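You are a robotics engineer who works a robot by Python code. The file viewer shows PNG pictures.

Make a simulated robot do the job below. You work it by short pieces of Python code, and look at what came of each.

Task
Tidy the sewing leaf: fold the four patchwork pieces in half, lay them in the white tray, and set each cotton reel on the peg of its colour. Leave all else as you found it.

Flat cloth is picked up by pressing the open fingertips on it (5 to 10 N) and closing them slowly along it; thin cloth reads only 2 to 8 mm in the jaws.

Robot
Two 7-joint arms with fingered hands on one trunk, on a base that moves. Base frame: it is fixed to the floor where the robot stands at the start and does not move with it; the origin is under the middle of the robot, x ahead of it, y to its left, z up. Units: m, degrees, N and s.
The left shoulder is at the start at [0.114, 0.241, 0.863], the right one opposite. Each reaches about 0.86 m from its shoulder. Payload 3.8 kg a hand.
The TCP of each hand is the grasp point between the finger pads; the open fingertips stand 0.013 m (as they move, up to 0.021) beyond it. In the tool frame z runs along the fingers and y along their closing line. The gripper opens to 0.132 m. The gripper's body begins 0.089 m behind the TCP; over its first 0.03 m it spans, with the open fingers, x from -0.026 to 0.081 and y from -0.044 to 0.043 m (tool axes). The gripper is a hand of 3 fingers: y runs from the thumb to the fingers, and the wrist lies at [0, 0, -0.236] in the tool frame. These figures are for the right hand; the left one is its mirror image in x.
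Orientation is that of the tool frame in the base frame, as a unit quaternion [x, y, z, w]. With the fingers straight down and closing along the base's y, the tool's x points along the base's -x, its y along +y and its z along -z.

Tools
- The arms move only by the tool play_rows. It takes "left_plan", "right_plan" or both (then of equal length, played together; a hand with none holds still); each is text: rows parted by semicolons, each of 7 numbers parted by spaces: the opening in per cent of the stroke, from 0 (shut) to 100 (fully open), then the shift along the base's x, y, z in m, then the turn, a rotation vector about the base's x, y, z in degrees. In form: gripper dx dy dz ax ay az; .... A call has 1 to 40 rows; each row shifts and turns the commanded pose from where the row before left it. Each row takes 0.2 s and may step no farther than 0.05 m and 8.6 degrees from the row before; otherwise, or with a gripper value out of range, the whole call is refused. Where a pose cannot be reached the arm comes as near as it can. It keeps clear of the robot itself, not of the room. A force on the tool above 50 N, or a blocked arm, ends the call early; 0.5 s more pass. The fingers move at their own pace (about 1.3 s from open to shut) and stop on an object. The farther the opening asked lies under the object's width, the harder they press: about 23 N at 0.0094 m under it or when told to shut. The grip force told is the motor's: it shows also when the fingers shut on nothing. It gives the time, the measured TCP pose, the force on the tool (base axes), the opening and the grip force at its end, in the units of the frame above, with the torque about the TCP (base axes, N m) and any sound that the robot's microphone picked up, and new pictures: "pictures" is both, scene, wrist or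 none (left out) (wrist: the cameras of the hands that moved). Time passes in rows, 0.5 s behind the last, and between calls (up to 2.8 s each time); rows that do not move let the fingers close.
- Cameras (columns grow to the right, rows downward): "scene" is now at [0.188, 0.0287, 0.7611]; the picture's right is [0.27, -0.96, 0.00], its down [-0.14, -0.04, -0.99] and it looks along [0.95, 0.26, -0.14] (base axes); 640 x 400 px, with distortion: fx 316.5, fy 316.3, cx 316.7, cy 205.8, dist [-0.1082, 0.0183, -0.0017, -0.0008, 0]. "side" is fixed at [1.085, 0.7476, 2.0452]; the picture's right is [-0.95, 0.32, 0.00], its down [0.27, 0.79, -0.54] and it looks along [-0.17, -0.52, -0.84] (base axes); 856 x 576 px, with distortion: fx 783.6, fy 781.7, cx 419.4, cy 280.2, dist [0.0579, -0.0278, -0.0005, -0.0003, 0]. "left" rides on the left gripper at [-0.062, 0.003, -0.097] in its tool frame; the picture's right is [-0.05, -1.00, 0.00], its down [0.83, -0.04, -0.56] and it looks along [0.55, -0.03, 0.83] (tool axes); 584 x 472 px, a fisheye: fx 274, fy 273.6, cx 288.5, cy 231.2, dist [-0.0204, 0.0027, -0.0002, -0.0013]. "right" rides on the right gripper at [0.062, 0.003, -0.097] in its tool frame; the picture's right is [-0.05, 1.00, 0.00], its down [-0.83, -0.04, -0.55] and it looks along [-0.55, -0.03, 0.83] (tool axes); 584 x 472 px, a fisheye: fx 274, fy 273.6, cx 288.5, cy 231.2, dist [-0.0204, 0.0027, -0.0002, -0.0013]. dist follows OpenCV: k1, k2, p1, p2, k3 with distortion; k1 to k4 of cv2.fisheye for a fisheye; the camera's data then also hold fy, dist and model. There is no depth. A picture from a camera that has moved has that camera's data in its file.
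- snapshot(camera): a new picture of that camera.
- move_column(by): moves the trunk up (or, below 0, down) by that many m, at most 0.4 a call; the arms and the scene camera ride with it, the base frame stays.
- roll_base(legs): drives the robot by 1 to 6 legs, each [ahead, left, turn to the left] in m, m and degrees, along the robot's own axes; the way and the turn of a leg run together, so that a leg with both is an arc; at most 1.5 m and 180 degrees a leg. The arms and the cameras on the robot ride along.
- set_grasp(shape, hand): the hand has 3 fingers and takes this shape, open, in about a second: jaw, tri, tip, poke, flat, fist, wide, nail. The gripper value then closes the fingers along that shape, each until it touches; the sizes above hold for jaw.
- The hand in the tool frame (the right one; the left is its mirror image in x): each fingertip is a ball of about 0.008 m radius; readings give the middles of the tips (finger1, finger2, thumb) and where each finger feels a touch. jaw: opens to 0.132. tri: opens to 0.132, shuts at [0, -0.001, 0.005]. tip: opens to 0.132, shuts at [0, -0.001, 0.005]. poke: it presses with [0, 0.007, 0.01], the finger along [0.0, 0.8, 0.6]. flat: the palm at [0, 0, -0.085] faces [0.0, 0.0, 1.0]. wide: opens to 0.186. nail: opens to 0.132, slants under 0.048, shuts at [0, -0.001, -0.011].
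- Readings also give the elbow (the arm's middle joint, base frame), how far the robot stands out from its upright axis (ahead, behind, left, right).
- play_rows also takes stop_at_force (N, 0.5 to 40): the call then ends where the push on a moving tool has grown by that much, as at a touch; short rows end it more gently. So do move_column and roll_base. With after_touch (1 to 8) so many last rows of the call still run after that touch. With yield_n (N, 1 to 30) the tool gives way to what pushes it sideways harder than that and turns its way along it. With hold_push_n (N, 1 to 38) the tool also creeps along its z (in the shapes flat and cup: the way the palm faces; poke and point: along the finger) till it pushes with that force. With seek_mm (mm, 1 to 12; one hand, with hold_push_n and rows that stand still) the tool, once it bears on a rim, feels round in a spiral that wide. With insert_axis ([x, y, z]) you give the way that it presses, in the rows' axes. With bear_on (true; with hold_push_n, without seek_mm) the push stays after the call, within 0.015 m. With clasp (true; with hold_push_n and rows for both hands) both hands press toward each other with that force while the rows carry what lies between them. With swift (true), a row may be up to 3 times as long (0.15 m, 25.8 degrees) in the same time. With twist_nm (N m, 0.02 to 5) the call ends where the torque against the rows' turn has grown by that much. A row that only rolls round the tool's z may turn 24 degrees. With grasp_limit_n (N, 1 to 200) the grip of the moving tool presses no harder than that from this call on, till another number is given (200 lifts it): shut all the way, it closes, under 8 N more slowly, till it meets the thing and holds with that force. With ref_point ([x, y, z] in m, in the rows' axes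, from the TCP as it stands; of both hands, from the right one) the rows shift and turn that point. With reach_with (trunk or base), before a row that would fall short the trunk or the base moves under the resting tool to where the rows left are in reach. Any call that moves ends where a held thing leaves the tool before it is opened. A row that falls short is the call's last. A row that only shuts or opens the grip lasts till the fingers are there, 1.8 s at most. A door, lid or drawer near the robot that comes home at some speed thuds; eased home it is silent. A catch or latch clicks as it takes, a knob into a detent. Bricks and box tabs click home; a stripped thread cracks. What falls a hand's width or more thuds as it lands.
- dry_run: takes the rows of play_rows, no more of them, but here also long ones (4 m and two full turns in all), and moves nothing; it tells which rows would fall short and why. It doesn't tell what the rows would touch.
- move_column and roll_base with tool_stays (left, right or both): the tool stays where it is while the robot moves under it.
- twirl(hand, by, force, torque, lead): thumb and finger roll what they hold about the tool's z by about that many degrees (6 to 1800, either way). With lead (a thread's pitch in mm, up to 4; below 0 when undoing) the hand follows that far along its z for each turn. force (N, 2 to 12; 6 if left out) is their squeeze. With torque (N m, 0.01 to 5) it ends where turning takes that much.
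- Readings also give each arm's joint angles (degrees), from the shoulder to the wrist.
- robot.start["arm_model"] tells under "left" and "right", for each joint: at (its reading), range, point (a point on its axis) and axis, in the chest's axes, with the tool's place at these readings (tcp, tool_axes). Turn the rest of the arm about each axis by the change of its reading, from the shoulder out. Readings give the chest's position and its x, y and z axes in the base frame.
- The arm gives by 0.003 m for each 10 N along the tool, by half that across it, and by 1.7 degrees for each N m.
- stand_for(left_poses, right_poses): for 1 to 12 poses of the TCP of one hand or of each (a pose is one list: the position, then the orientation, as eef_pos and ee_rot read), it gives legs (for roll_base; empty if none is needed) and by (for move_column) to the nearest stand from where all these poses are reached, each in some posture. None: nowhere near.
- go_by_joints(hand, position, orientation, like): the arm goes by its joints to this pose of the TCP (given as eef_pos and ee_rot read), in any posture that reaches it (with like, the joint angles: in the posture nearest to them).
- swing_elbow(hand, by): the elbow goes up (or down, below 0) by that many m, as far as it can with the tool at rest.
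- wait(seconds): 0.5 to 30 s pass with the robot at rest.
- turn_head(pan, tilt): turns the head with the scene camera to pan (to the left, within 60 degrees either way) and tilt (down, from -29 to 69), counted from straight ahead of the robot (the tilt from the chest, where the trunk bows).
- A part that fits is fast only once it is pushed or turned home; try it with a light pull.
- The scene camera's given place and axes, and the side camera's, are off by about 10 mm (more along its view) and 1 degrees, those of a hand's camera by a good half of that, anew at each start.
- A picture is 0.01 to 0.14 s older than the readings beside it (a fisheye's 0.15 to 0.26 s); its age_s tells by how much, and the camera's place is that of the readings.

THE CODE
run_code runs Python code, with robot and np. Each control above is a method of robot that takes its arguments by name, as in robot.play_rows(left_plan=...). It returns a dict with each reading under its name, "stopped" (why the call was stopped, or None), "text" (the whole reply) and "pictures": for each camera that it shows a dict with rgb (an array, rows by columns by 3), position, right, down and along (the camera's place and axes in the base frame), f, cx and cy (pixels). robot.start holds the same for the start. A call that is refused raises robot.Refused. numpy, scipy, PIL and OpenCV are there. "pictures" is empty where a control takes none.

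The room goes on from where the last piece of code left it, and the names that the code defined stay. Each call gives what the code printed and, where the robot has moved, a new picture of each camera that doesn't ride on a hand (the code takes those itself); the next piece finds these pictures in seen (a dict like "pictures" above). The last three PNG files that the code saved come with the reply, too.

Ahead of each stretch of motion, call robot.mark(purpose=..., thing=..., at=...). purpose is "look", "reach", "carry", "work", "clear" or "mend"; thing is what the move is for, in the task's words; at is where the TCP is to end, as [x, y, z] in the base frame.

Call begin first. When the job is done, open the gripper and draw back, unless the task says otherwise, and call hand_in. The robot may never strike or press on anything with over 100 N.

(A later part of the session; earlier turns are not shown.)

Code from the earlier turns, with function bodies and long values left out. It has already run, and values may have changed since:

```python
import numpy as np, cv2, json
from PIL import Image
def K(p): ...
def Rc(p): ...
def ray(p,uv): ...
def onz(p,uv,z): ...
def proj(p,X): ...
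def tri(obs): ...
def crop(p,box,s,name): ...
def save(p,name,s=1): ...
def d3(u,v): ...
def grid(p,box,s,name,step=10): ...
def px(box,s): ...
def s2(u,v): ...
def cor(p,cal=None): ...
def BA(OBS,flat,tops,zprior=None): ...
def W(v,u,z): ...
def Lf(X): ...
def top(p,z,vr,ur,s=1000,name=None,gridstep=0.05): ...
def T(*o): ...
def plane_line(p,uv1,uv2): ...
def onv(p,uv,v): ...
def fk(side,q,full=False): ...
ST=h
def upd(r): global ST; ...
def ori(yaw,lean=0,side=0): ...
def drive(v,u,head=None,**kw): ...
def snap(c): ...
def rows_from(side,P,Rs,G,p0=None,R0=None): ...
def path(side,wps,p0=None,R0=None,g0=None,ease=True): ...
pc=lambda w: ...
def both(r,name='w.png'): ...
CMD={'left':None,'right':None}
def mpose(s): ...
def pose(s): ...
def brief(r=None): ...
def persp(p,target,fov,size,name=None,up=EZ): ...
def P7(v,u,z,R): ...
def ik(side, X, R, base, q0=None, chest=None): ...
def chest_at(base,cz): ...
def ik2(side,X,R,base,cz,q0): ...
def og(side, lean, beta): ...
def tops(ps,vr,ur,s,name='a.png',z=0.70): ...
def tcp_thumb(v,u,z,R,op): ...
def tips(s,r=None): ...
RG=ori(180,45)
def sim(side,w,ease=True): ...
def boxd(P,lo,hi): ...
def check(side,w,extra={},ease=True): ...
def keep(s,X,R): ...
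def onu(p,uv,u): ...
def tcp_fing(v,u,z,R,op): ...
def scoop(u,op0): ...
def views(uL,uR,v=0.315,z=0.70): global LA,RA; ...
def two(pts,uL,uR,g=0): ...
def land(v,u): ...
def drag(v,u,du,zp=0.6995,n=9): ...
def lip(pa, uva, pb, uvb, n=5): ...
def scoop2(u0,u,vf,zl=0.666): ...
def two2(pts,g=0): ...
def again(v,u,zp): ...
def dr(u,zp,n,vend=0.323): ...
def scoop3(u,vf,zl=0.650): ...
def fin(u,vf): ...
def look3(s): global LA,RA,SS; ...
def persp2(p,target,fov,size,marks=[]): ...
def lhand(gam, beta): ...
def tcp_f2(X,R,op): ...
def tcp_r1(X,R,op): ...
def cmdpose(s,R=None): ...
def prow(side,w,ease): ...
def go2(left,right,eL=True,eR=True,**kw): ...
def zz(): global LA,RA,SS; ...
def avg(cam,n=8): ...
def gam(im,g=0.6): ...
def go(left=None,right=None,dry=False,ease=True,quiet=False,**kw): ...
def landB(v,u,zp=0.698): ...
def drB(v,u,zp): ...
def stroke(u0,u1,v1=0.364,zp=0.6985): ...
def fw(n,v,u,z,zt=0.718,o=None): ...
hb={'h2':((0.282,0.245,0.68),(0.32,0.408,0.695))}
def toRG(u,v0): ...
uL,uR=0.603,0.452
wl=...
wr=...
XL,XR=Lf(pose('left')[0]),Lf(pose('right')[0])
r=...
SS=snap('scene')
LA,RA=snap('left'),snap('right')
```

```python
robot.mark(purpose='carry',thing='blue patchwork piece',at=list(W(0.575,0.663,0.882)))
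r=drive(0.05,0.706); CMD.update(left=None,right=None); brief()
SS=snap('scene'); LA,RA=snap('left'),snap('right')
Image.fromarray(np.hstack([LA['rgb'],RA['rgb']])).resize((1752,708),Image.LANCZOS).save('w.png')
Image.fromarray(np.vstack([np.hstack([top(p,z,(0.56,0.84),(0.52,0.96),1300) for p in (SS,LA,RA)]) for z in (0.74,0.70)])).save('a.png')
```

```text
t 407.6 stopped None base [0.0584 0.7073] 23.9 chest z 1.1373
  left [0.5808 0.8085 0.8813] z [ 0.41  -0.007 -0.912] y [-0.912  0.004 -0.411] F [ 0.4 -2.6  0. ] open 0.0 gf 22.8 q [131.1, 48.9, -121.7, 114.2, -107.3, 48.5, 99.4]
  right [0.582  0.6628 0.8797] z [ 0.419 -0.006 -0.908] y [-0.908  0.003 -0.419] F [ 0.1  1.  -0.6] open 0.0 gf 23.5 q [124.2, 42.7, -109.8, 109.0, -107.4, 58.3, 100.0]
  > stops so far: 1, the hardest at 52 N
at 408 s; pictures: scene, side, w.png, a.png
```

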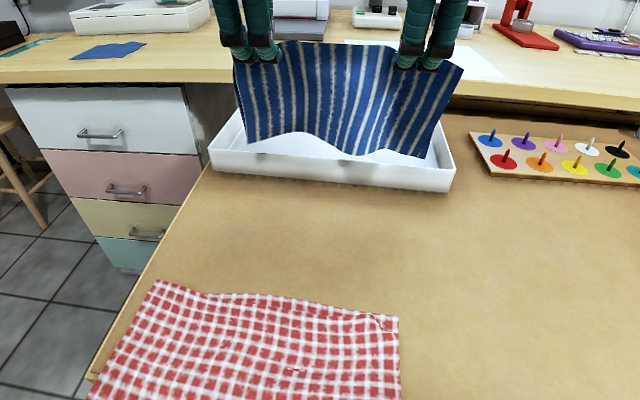

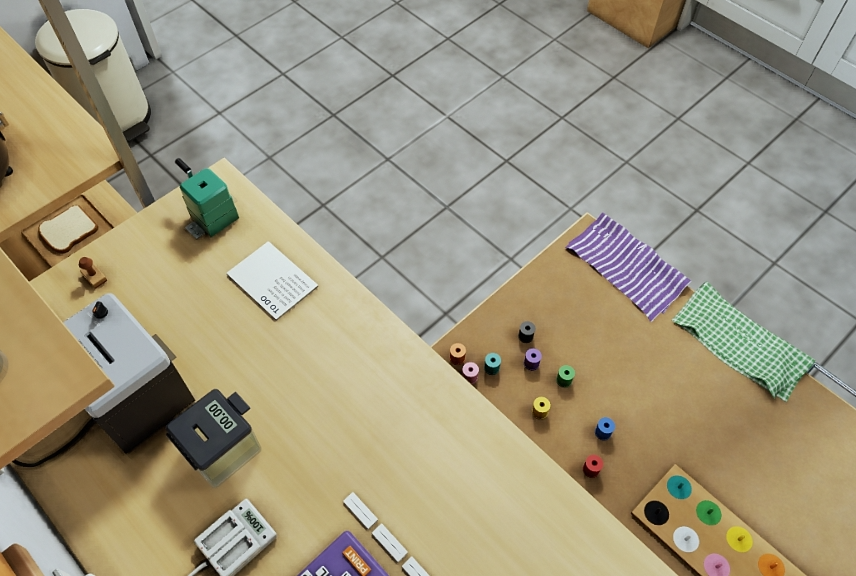

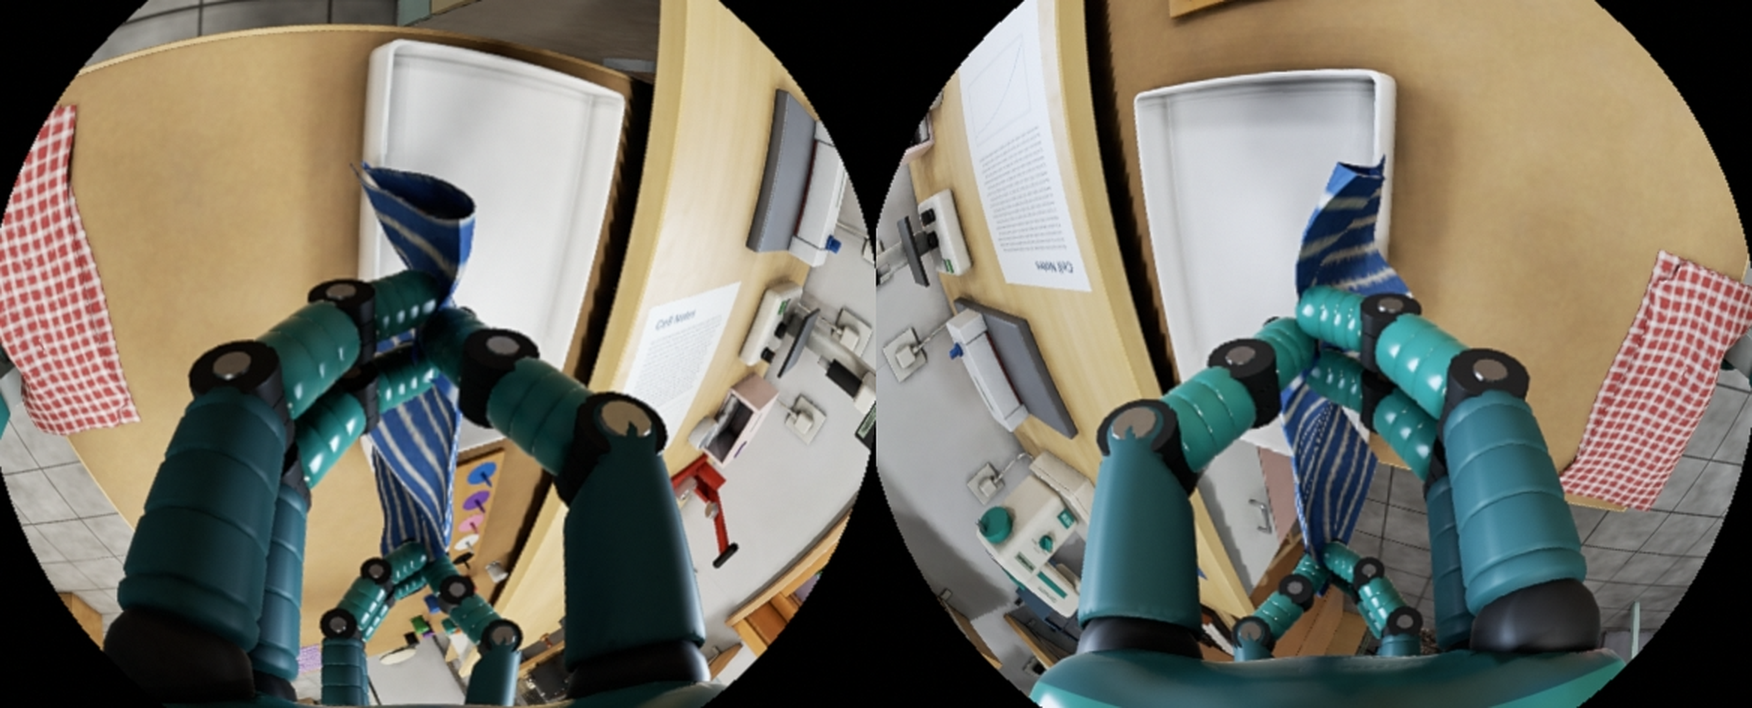

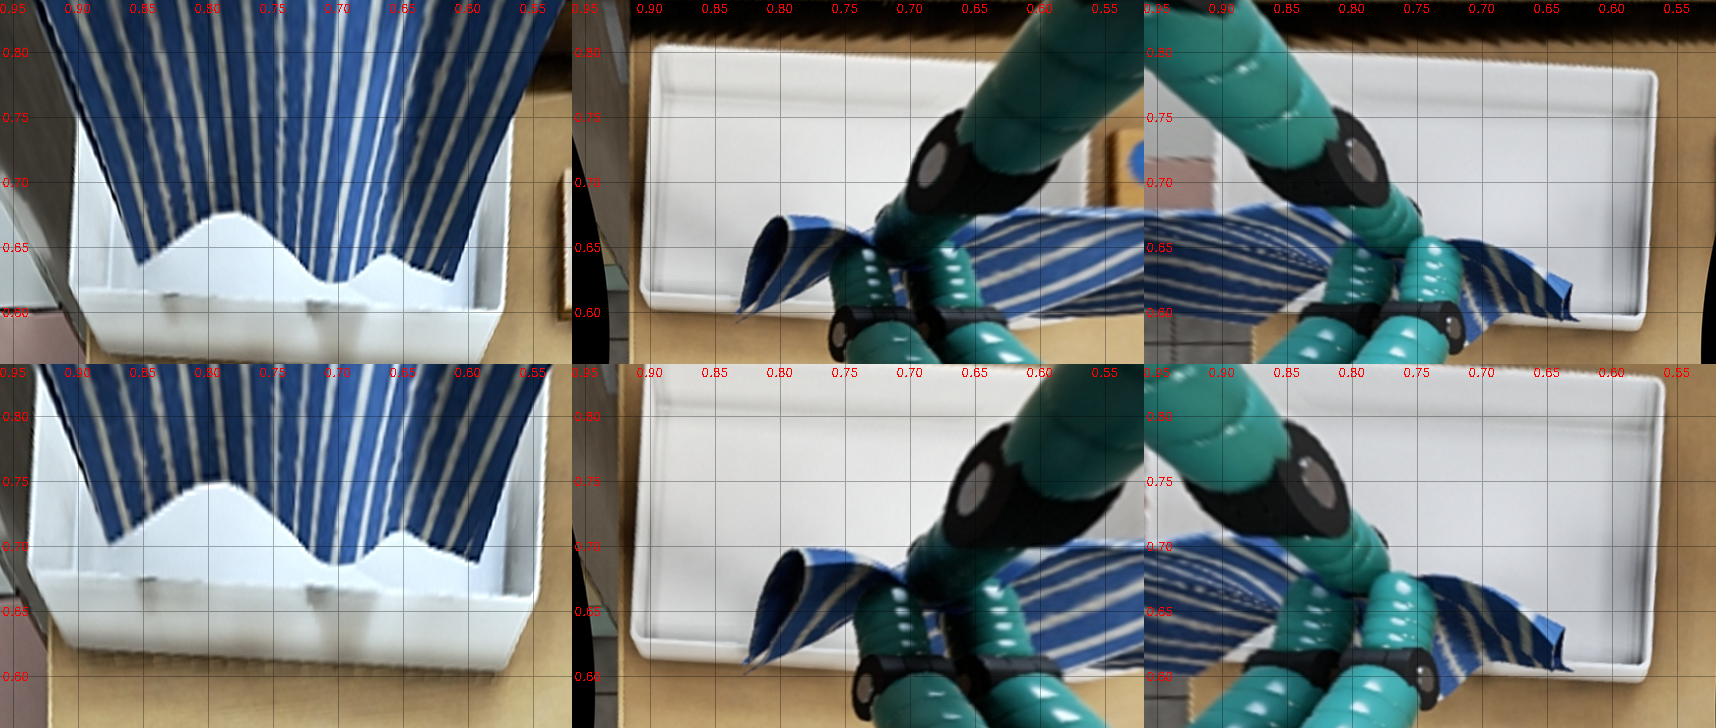

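```python
def trayboxes(vf):
    return {'front':((vf-0.010,0.57,0.697),(vf+0.008,0.905,0.741)),'far':((vf+0.178,0.57,0.697),(vf+0.196,0.905,0.741))}
def lay(vf,uL,uR,zs=0.0,n0=11):
    pts=[(n0,vf+0.143,0.850+zs,36),(3,vf+0.138,0.832+zs,35),(3,vf+0.114,0.814+zs,30),(4,vf+0.081,0.783+zs,18),(4,vf+0.058,0.748+zs,7),(3,vf+0.051,0.729+zs,3)]
    return dict(left=[(n,(v+0.004,uL,z),ori(180,le),0) for n,v,z,le in pts],right=[(n,(v-0.004,uR,z),ori(180,le),0) for n,v,z,le in pts])
d=lay(0.609,0.809,0.665)
d['left'][0:1]=[(6,(0.69,0.809,0.880),ori(180,31),0),(5,)+d['left'][0][1:]]; d['right'][0:1]=[(6,(0.685,0.664,0.880),ori(180,31),0),(5,)+d['right'][0][1:]]
for s in d: check(s,d[s],trayboxes(0.609))
r=go(**d,dry=True)
```

```text
left rows 28 max step 0.024 3.3 {('fing', 'leaf'): (0.0161, 27), ('fing', 'front'): (0.0111, 27), ('thumb', 'leaf'): (0.0179, 27)}
right rows 28 max step 0.023 3.3 {('fing', 'leaf'): (0.0161, 27), ('fing', 'front'): (0.0031, 27), ('thumb', 'leaf'): (0.0179, 27)}
DRY every row is in reach
at 410 s; pictures: scene, side
```

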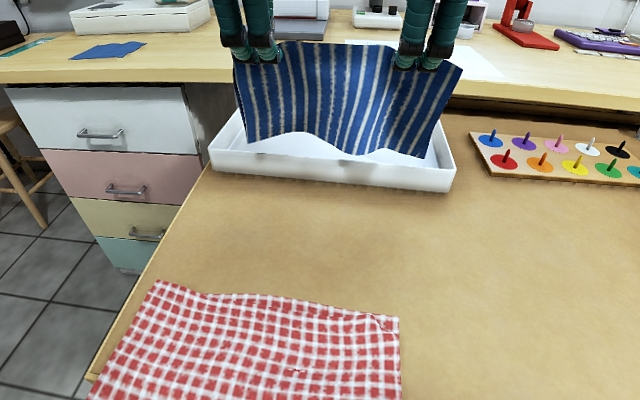

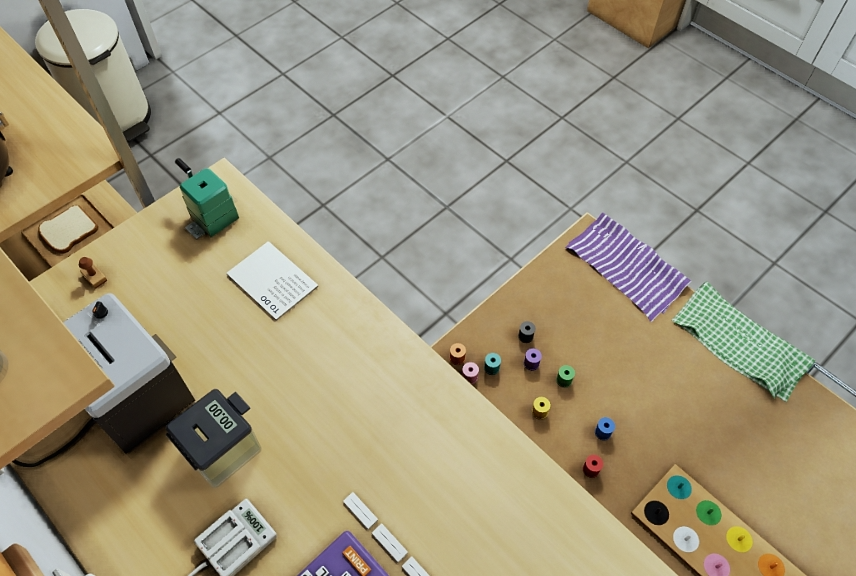

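```python
robot.mark(purpose='carry',thing='blue patchwork piece',at=list(W(0.656,0.665,0.729)))
r=go(left=d['left'][:5],right=d['right'][:5],quiet=True)
def trayview(z=0.703,vr=(0.56,0.84),s=1350):
    global SS,LA,RA
    SS=snap('scene'); LA,RA=snap('left'),snap('right')
    Image.fromarray(np.hstack([LA['rgb'],RA['rgb']])).resize((1752,708),Image.LANCZOS).save('w.png')
    tops([SS,LA,RA],vr,(0.52,0.96),s,'a.png',z=z)
trayview()
```

```text
at 415 s; pictures: scene, side, w.png, a.png
```

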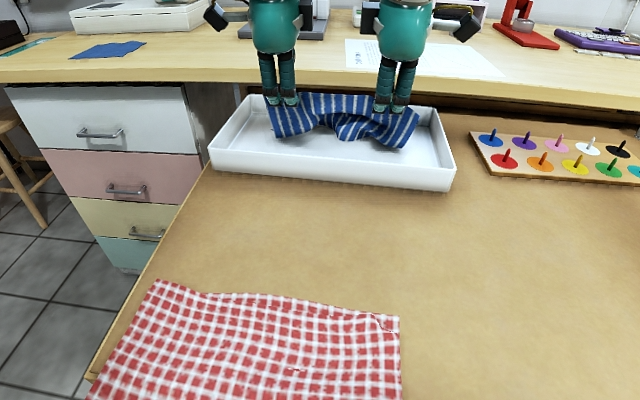

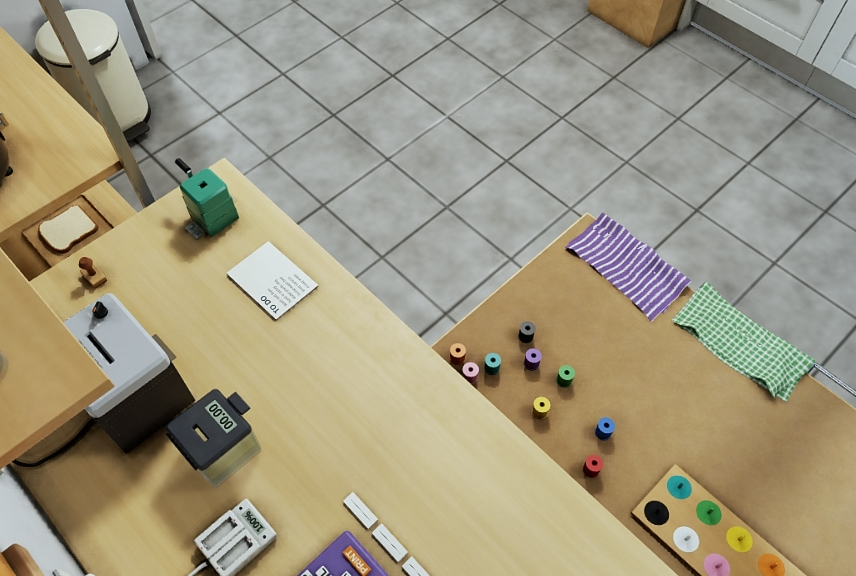

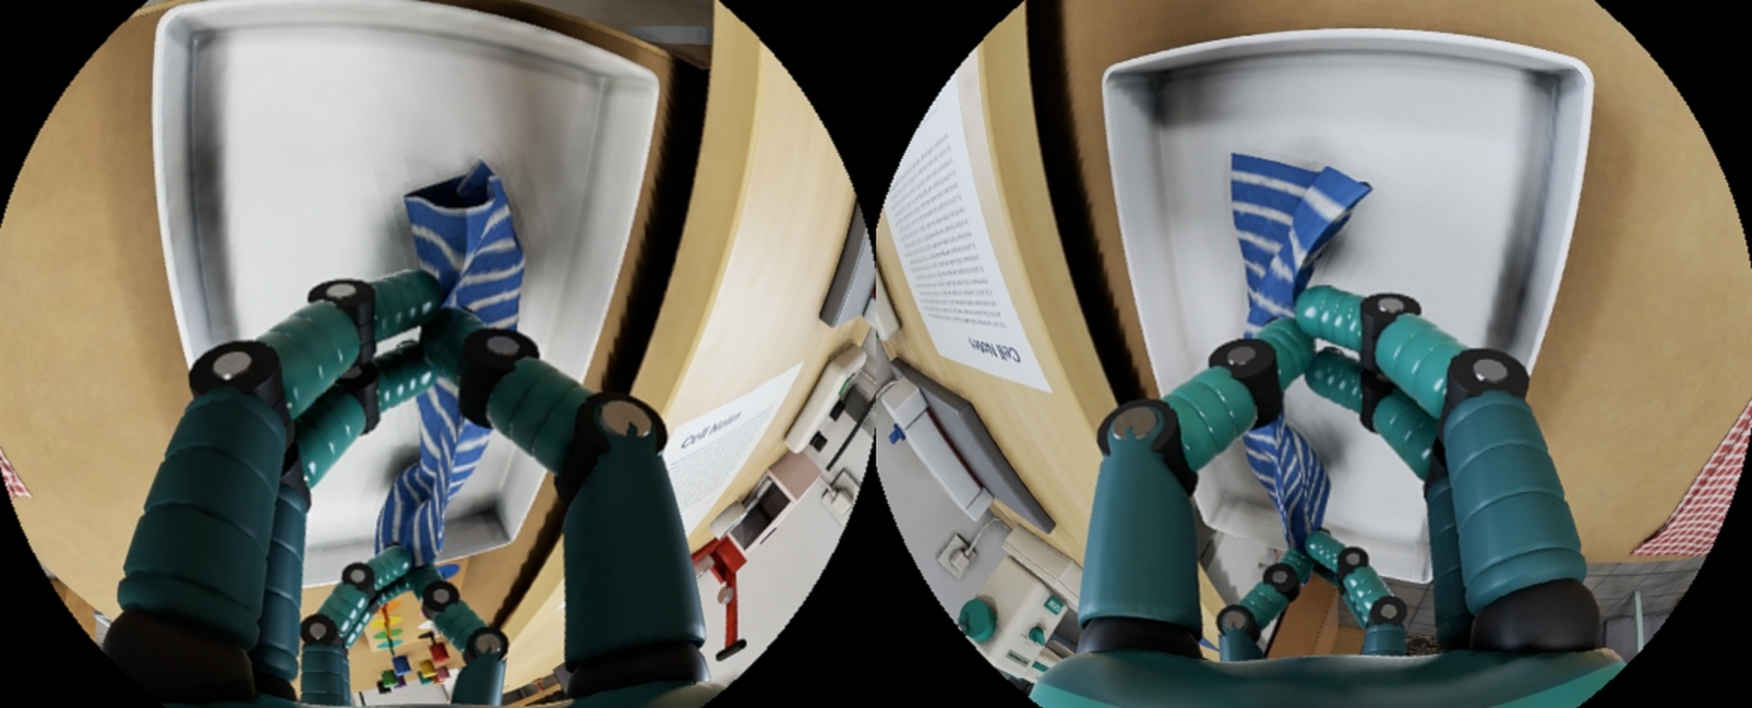

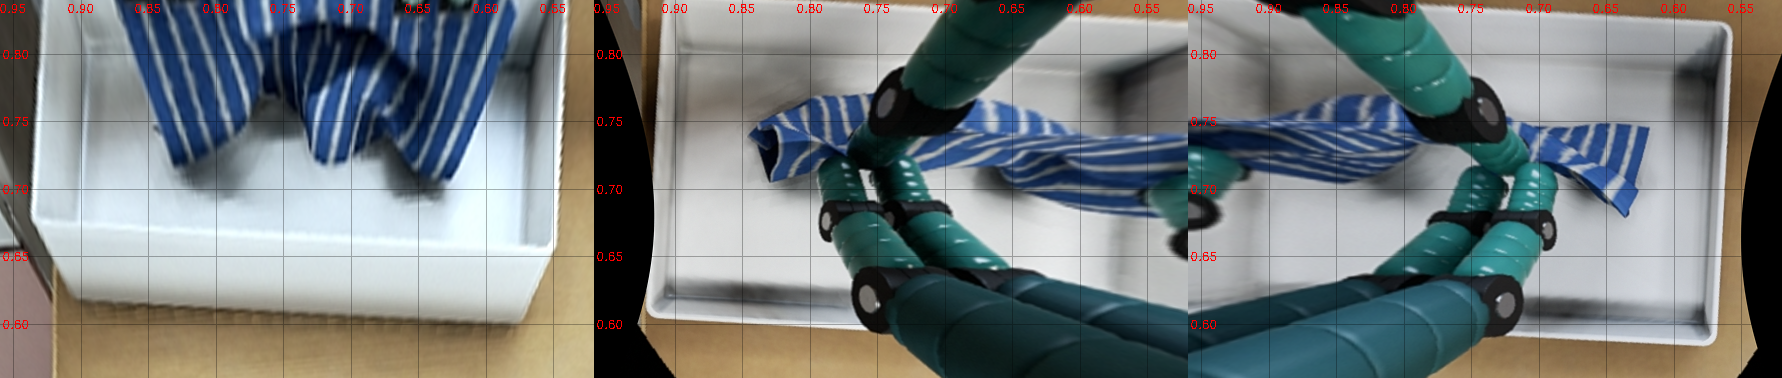

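```python
def pair(pts,uL,uR,g=0,dv=0.004): return dict(left=[(n,(v+dv,uL,z),ori(180,le),g) for n,v,z,le in pts],right=[(n,(v-dv,uR,z),ori(180,le),g) for n,v,z,le in pts])
d=pair([(5,0.660,0.774,18),(5,0.634,0.764,14)],0.809,0.665)
for s in d: check(s,d[s],trayboxes(0.609))
r=go(**d,quiet=True); trayview()
```

```text
left rows 10 max step 0.008 1.2 {('fing', 'front'): (0.0133, 9)}
right rows 10 max step 0.008 1.2 {('fing', 'front'): (0.0092, 9)}
at 417 s; pictures: scene, side, w.png, a.png
```

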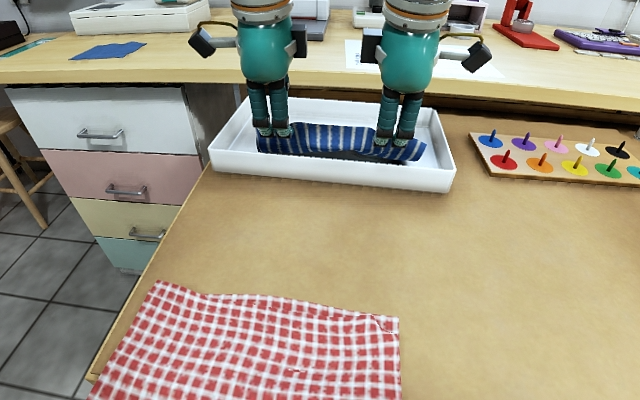

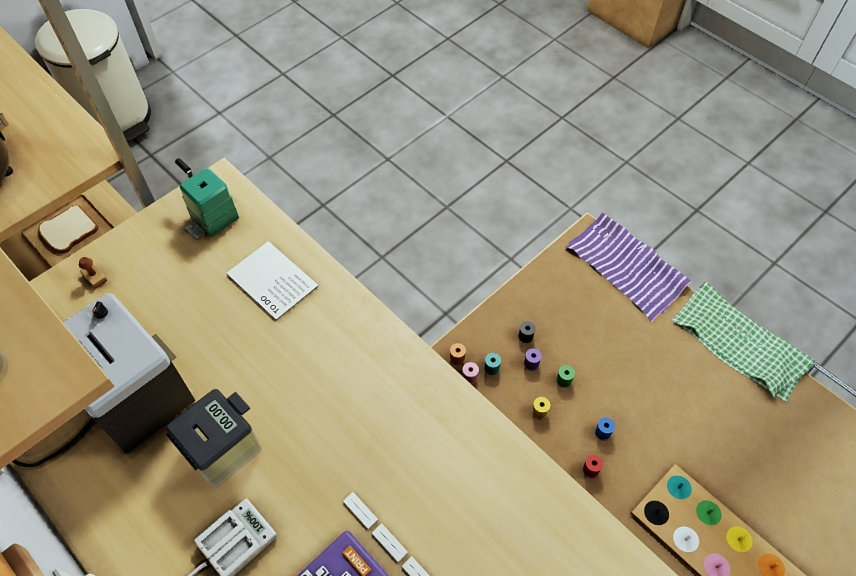

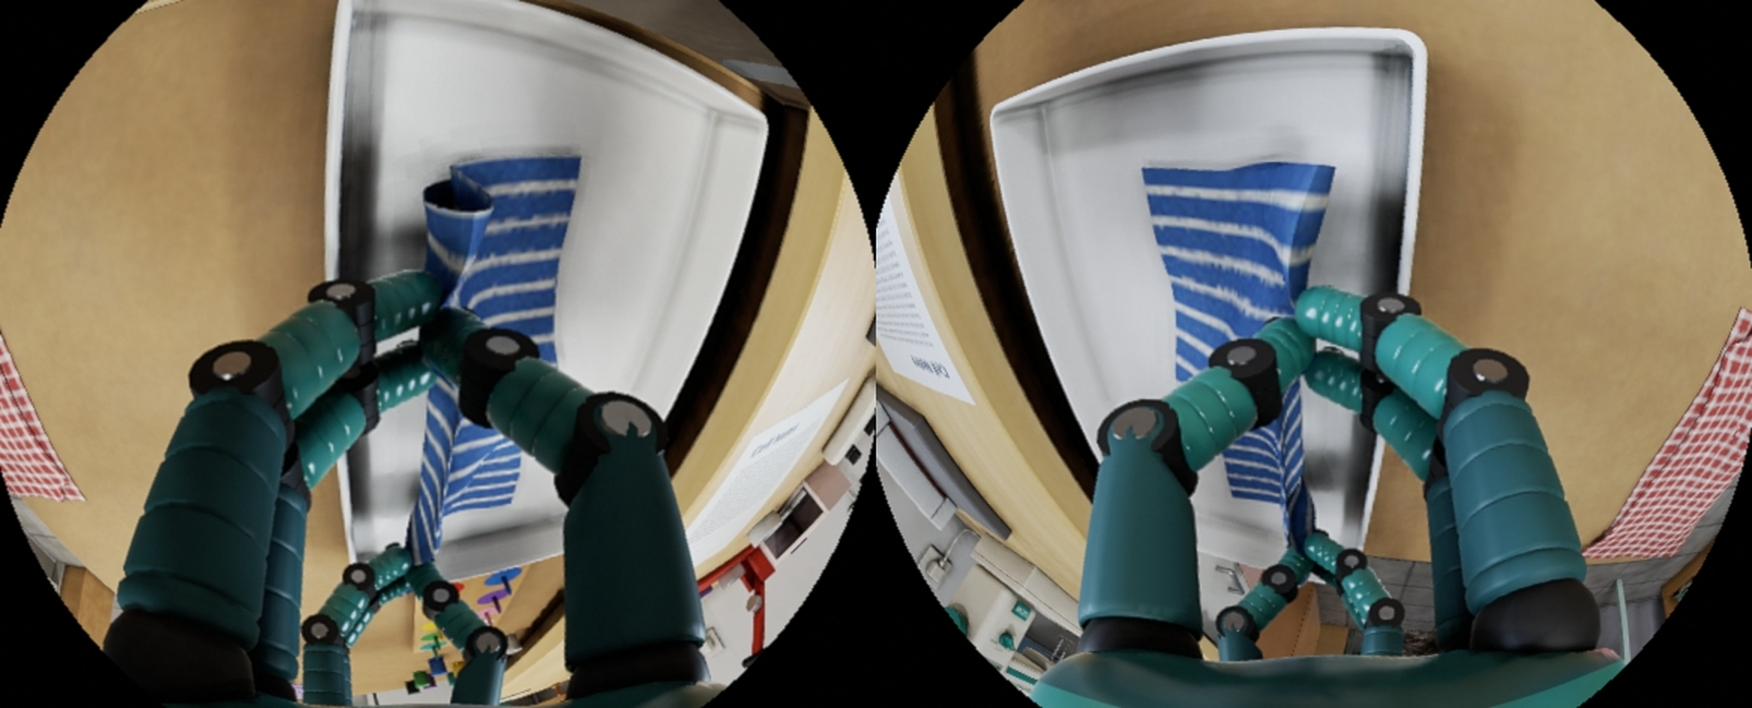

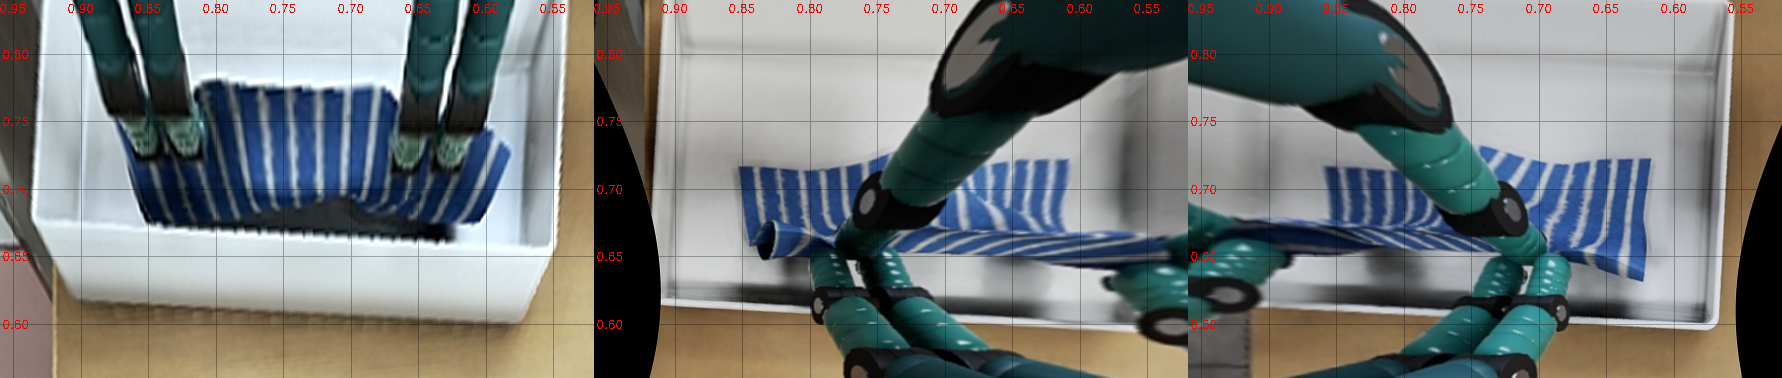

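```python
def laypts(vf,zs=0.0): return [(3,vf+0.158,0.833+zs,38),(3,vf+0.144,0.815+zs,33),(4,vf+0.107,0.782+zs,20),(4,vf+0.075,0.750+zs,9),(3,vf+0.056,0.729+zs,4)]
d=pair([(4,0.665,0.80,22),(5,0.722,0.846,32),(5,0.768,0.850,39)]+laypts(0.609),0.809,0.665)
for s in d: check(s,d[s],trayboxes(0.609))
go(**d,dry=True)
robot.mark(purpose='mend',thing='blue patchwork piece',at=list(W(0.661,0.665,0.729)))
r=go(left=d['left'][:-1],right=d['right'][:-1],quiet=True); trayview()
```

```text
left rows 31 max step 0.017 3.6 {('fing', 'leaf'): (0.0159, 30), ('fing', 'front'): (0.016, 30), ('thumb', 'leaf'): (0.0181, 30)}
right rows 31 max step 0.017 3.6 {('fing', 'leaf'): (0.0159, 30), ('fing', 'front'): (0.008, 30), ('thumb', 'leaf'): (0.0181, 30)}
DRY every row is in reach
at 427 s; pictures: scene, side, w.png, a.png
```

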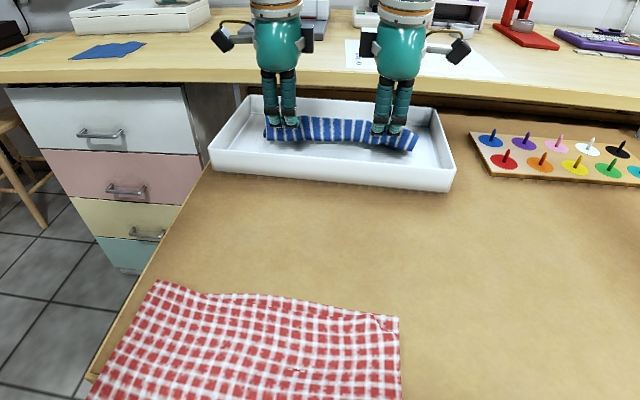

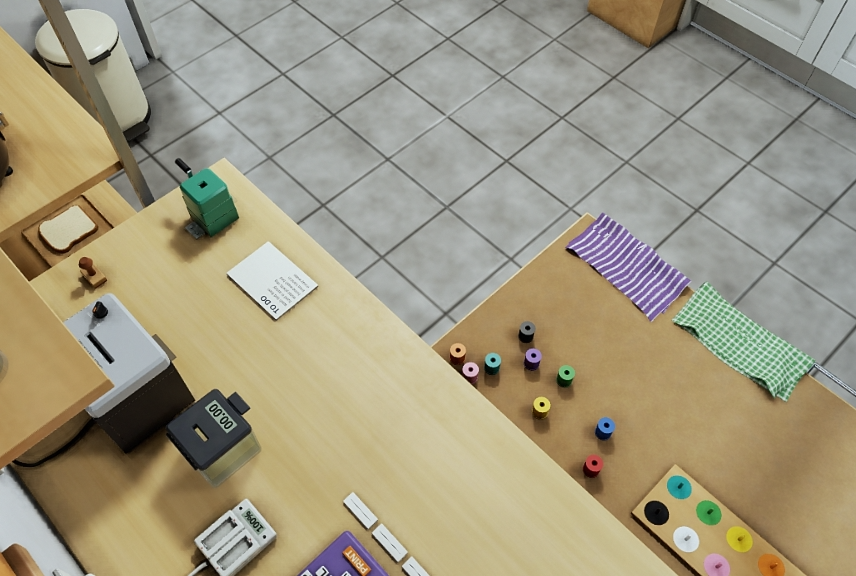

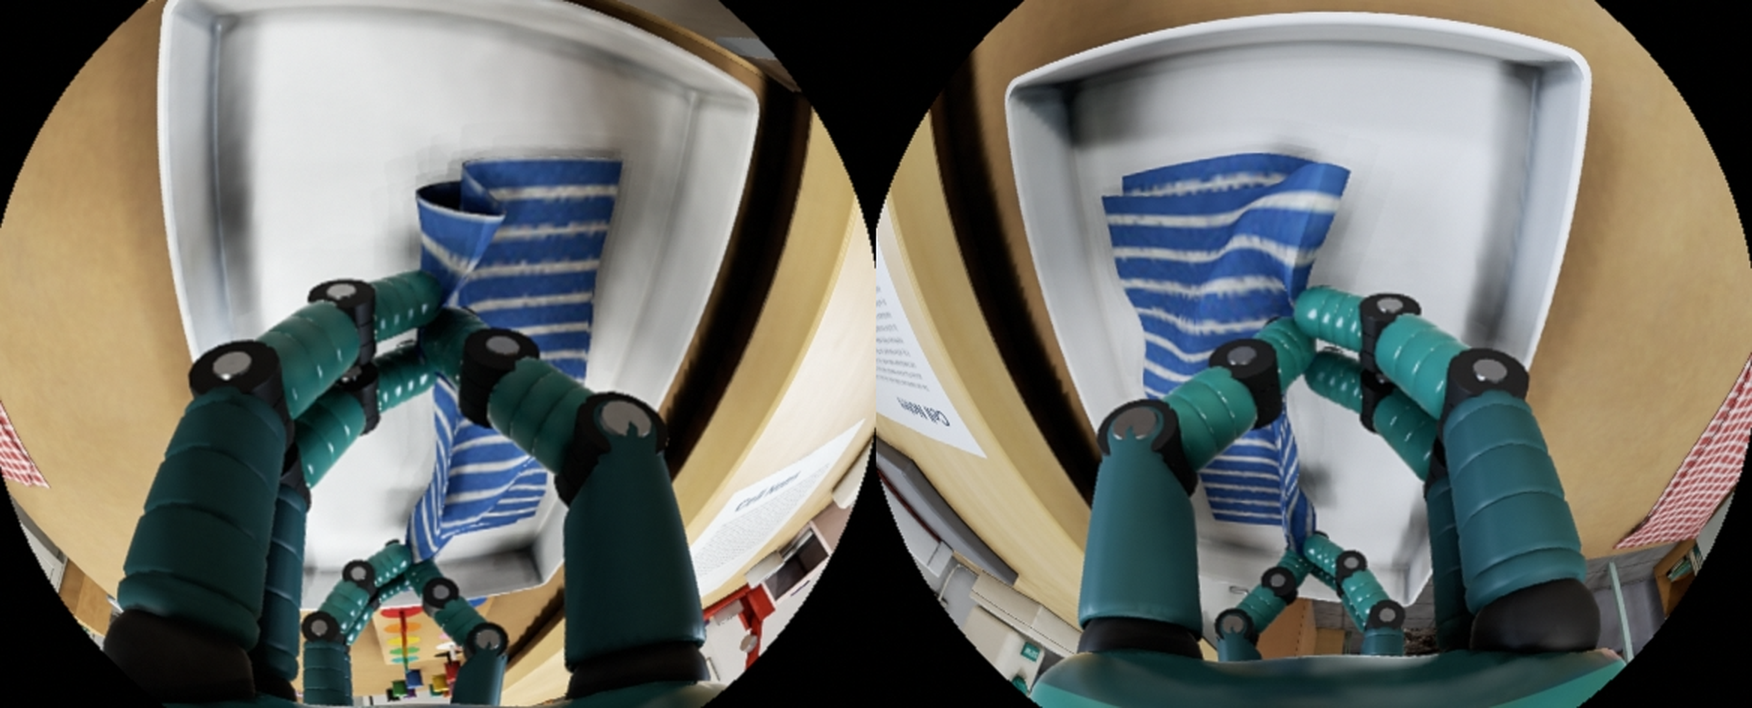

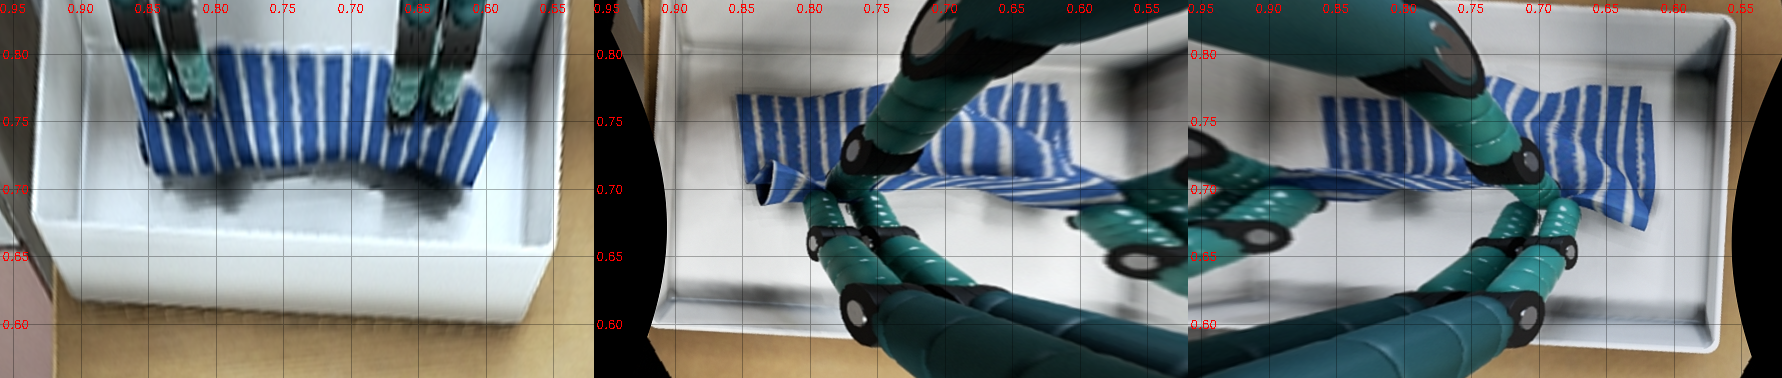

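```python
d=pair([(4,0.657,0.728,4),(1,0.657,0.727,4)],0.809,0.665)
d2=pair([(4,0.664,0.733,2),(1,0.664,0.735,2),(4,0.662,0.775,4)],0.809,0.665,g=20)
for s in d: d[s]+=d2[s]; check(s,d[s],trayboxes(0.609))
r=go(**d); trayview()
```

```text
left rows 14 max step 0.014 1.7 {('fing', 'leaf'): (0.0139, 4), ('fing', 'front'): (0.0056, 8), ('thumb', 'leaf'): (0.0161, 4)}
right rows 14 max step 0.014 1.7 {('fing', 'leaf'): (0.0139, 4), ('fing', 'front'): (-0.0024, 8), ('thumb', 'leaf'): (0.0161, 4)}
t 432.5 stopped None base [0.0596 0.7101] 24.3 chest z 1.1371
  left [0.6671 0.8089 0.7763] z [ 0.07   0.002 -0.998] y [-0.998 -0.004 -0.07 ] F [ 0.9 -0.5 -0.7] open 0.0268 gf 0.0 q [107.9, 34.2, -109.1, 63.6, -73.0, 58.0, 48.2]
  right [0.6574 0.6625 0.7768] z [ 0.07   0.002 -0.998] y [-0.998 -0.002 -0.07 ] F [-0.2 -0.2  0.1] open 0.0265 gf 0.1 q [105.7, 27.5, -101.8, 59.5, -78.5, 62.7, 52.4]
  > stops so far: 1, the hardest at 52 N
at 432 s; pictures: scene, side, w.png, a.png
```

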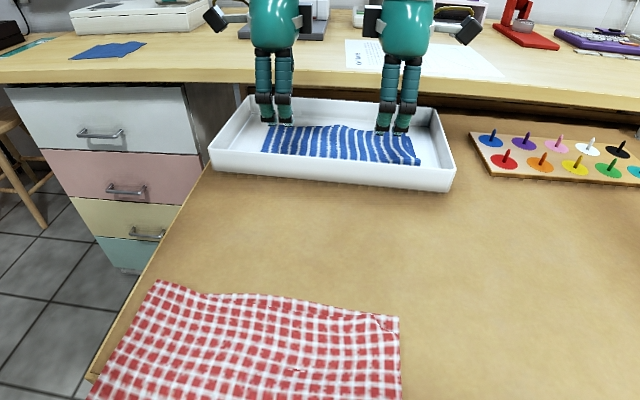

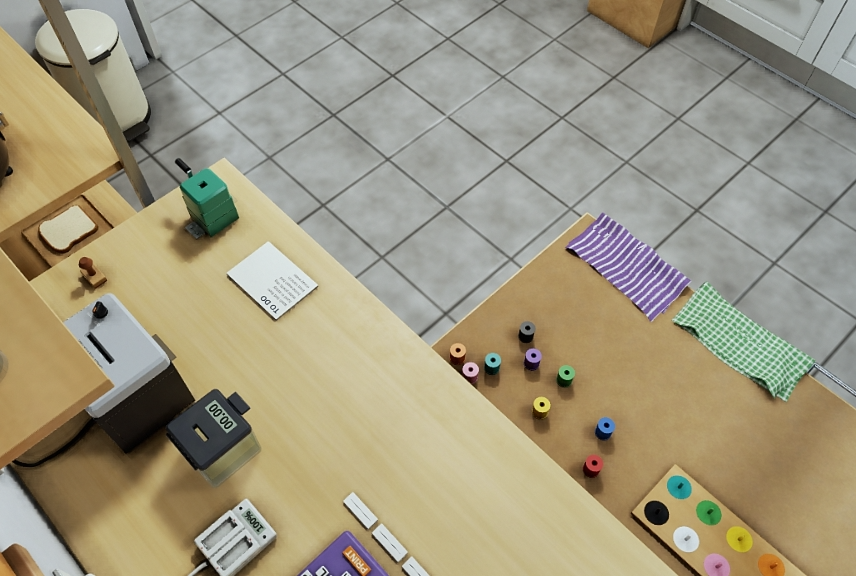

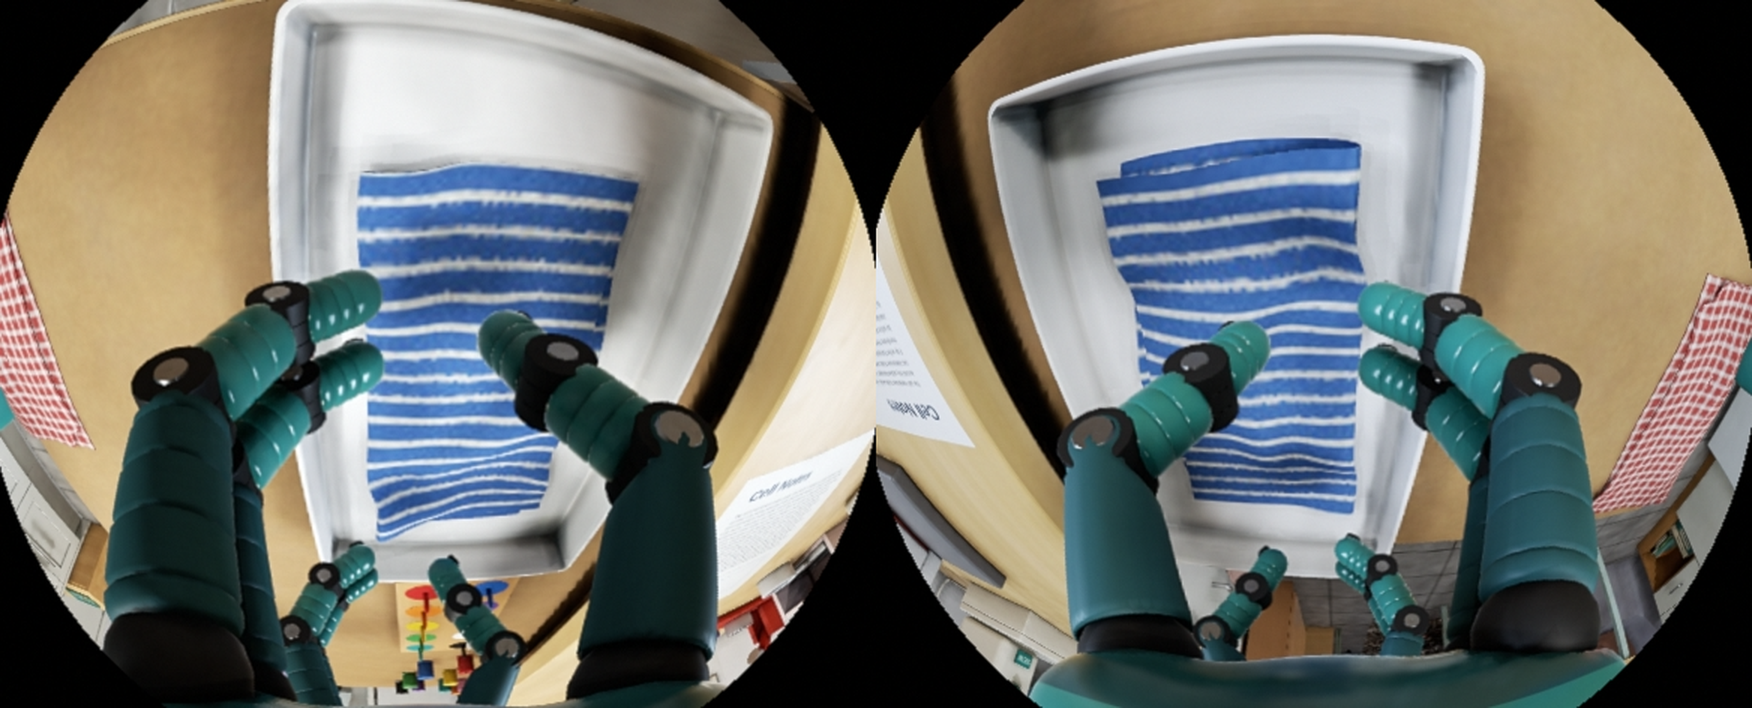

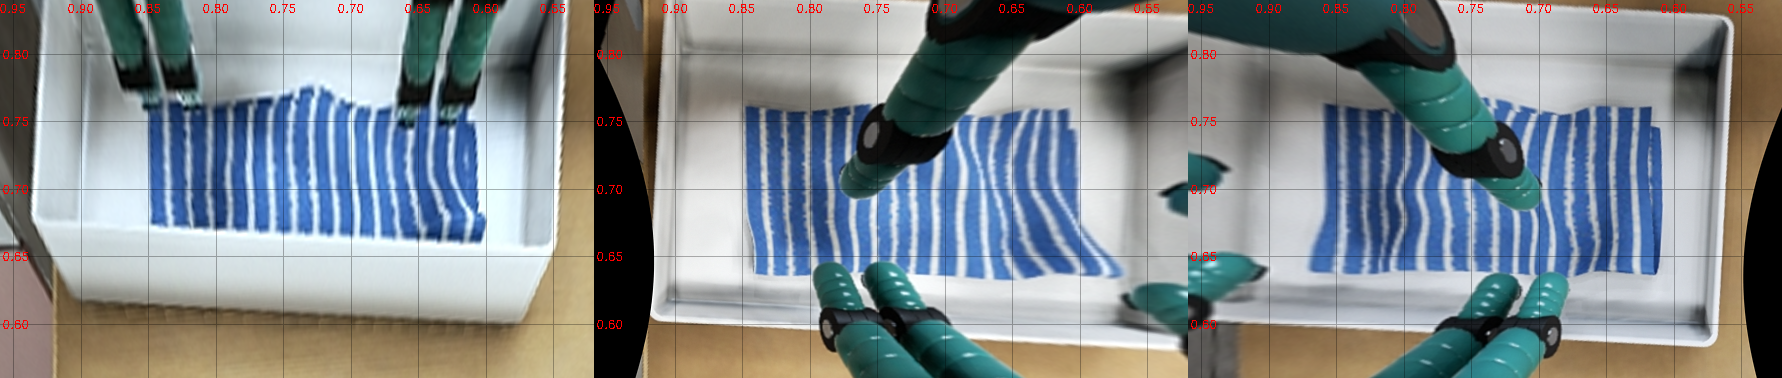

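```python
Rv=ori(180,8); ot=0.034
def tw(u,wall): return [(6,tcp_thumb(wall+0.019,u,0.762,Rv,ot),Rv,pc(ot)),(4,tcp_thumb(wall+0.018,u,0.730,Rv,ot),Rv,None),(2,tcp_thumb(wall+0.011,u,0.729,Rv,ot),Rv,None),(10,tcp_thumb(wall-0.066+0.0105,u+0.001,0.729,Rv,ot),Rv,None),(2,tcp_thumb(wall-0.066+0.016,u+0.001,0.733,Rv,ot),Rv,None),(4,tcp_thumb(wall-0.066+0.016,u+0.001,0.772,Rv,ot),Rv,None)]
wl,wr=tw(0.812,0.6126),tw(0.662,0.6050)
robot.mark(purpose='carry',thing='white tray',at=list(W(*wr[3][1])))
r=go(left=wl,right=wr); trayview(0.74,(0.48,0.78),1300)
```

```text
t 438.5 stopped None base [0.0596 0.7101] 24.3 chest z 1.137
  left [0.5366 0.8114 0.7746] z [ 0.14  0.   -0.99] y [-0.99  -0.004 -0.14 ] F [ 0.7  0.8 -0.2] open 0.0342 gf 0.1 q [118.6, 43.2, -122.2, 104.9, -94.7, 44.1, 87.0]
  right [0.5282 0.6616 0.7745] z [ 0.139  0.009 -0.99 ] y [-0.99  -0.002 -0.139] F [ 0.2  0.6 -0.2] open 0.0342 gf 0.1 q [111.5, 38.1, -109.1, 101.3, -98.4, 54.7, 89.9]
  > stops so far: 1, the hardest at 52 N
at 438 s; pictures: scene, side, w.png, a.png
```

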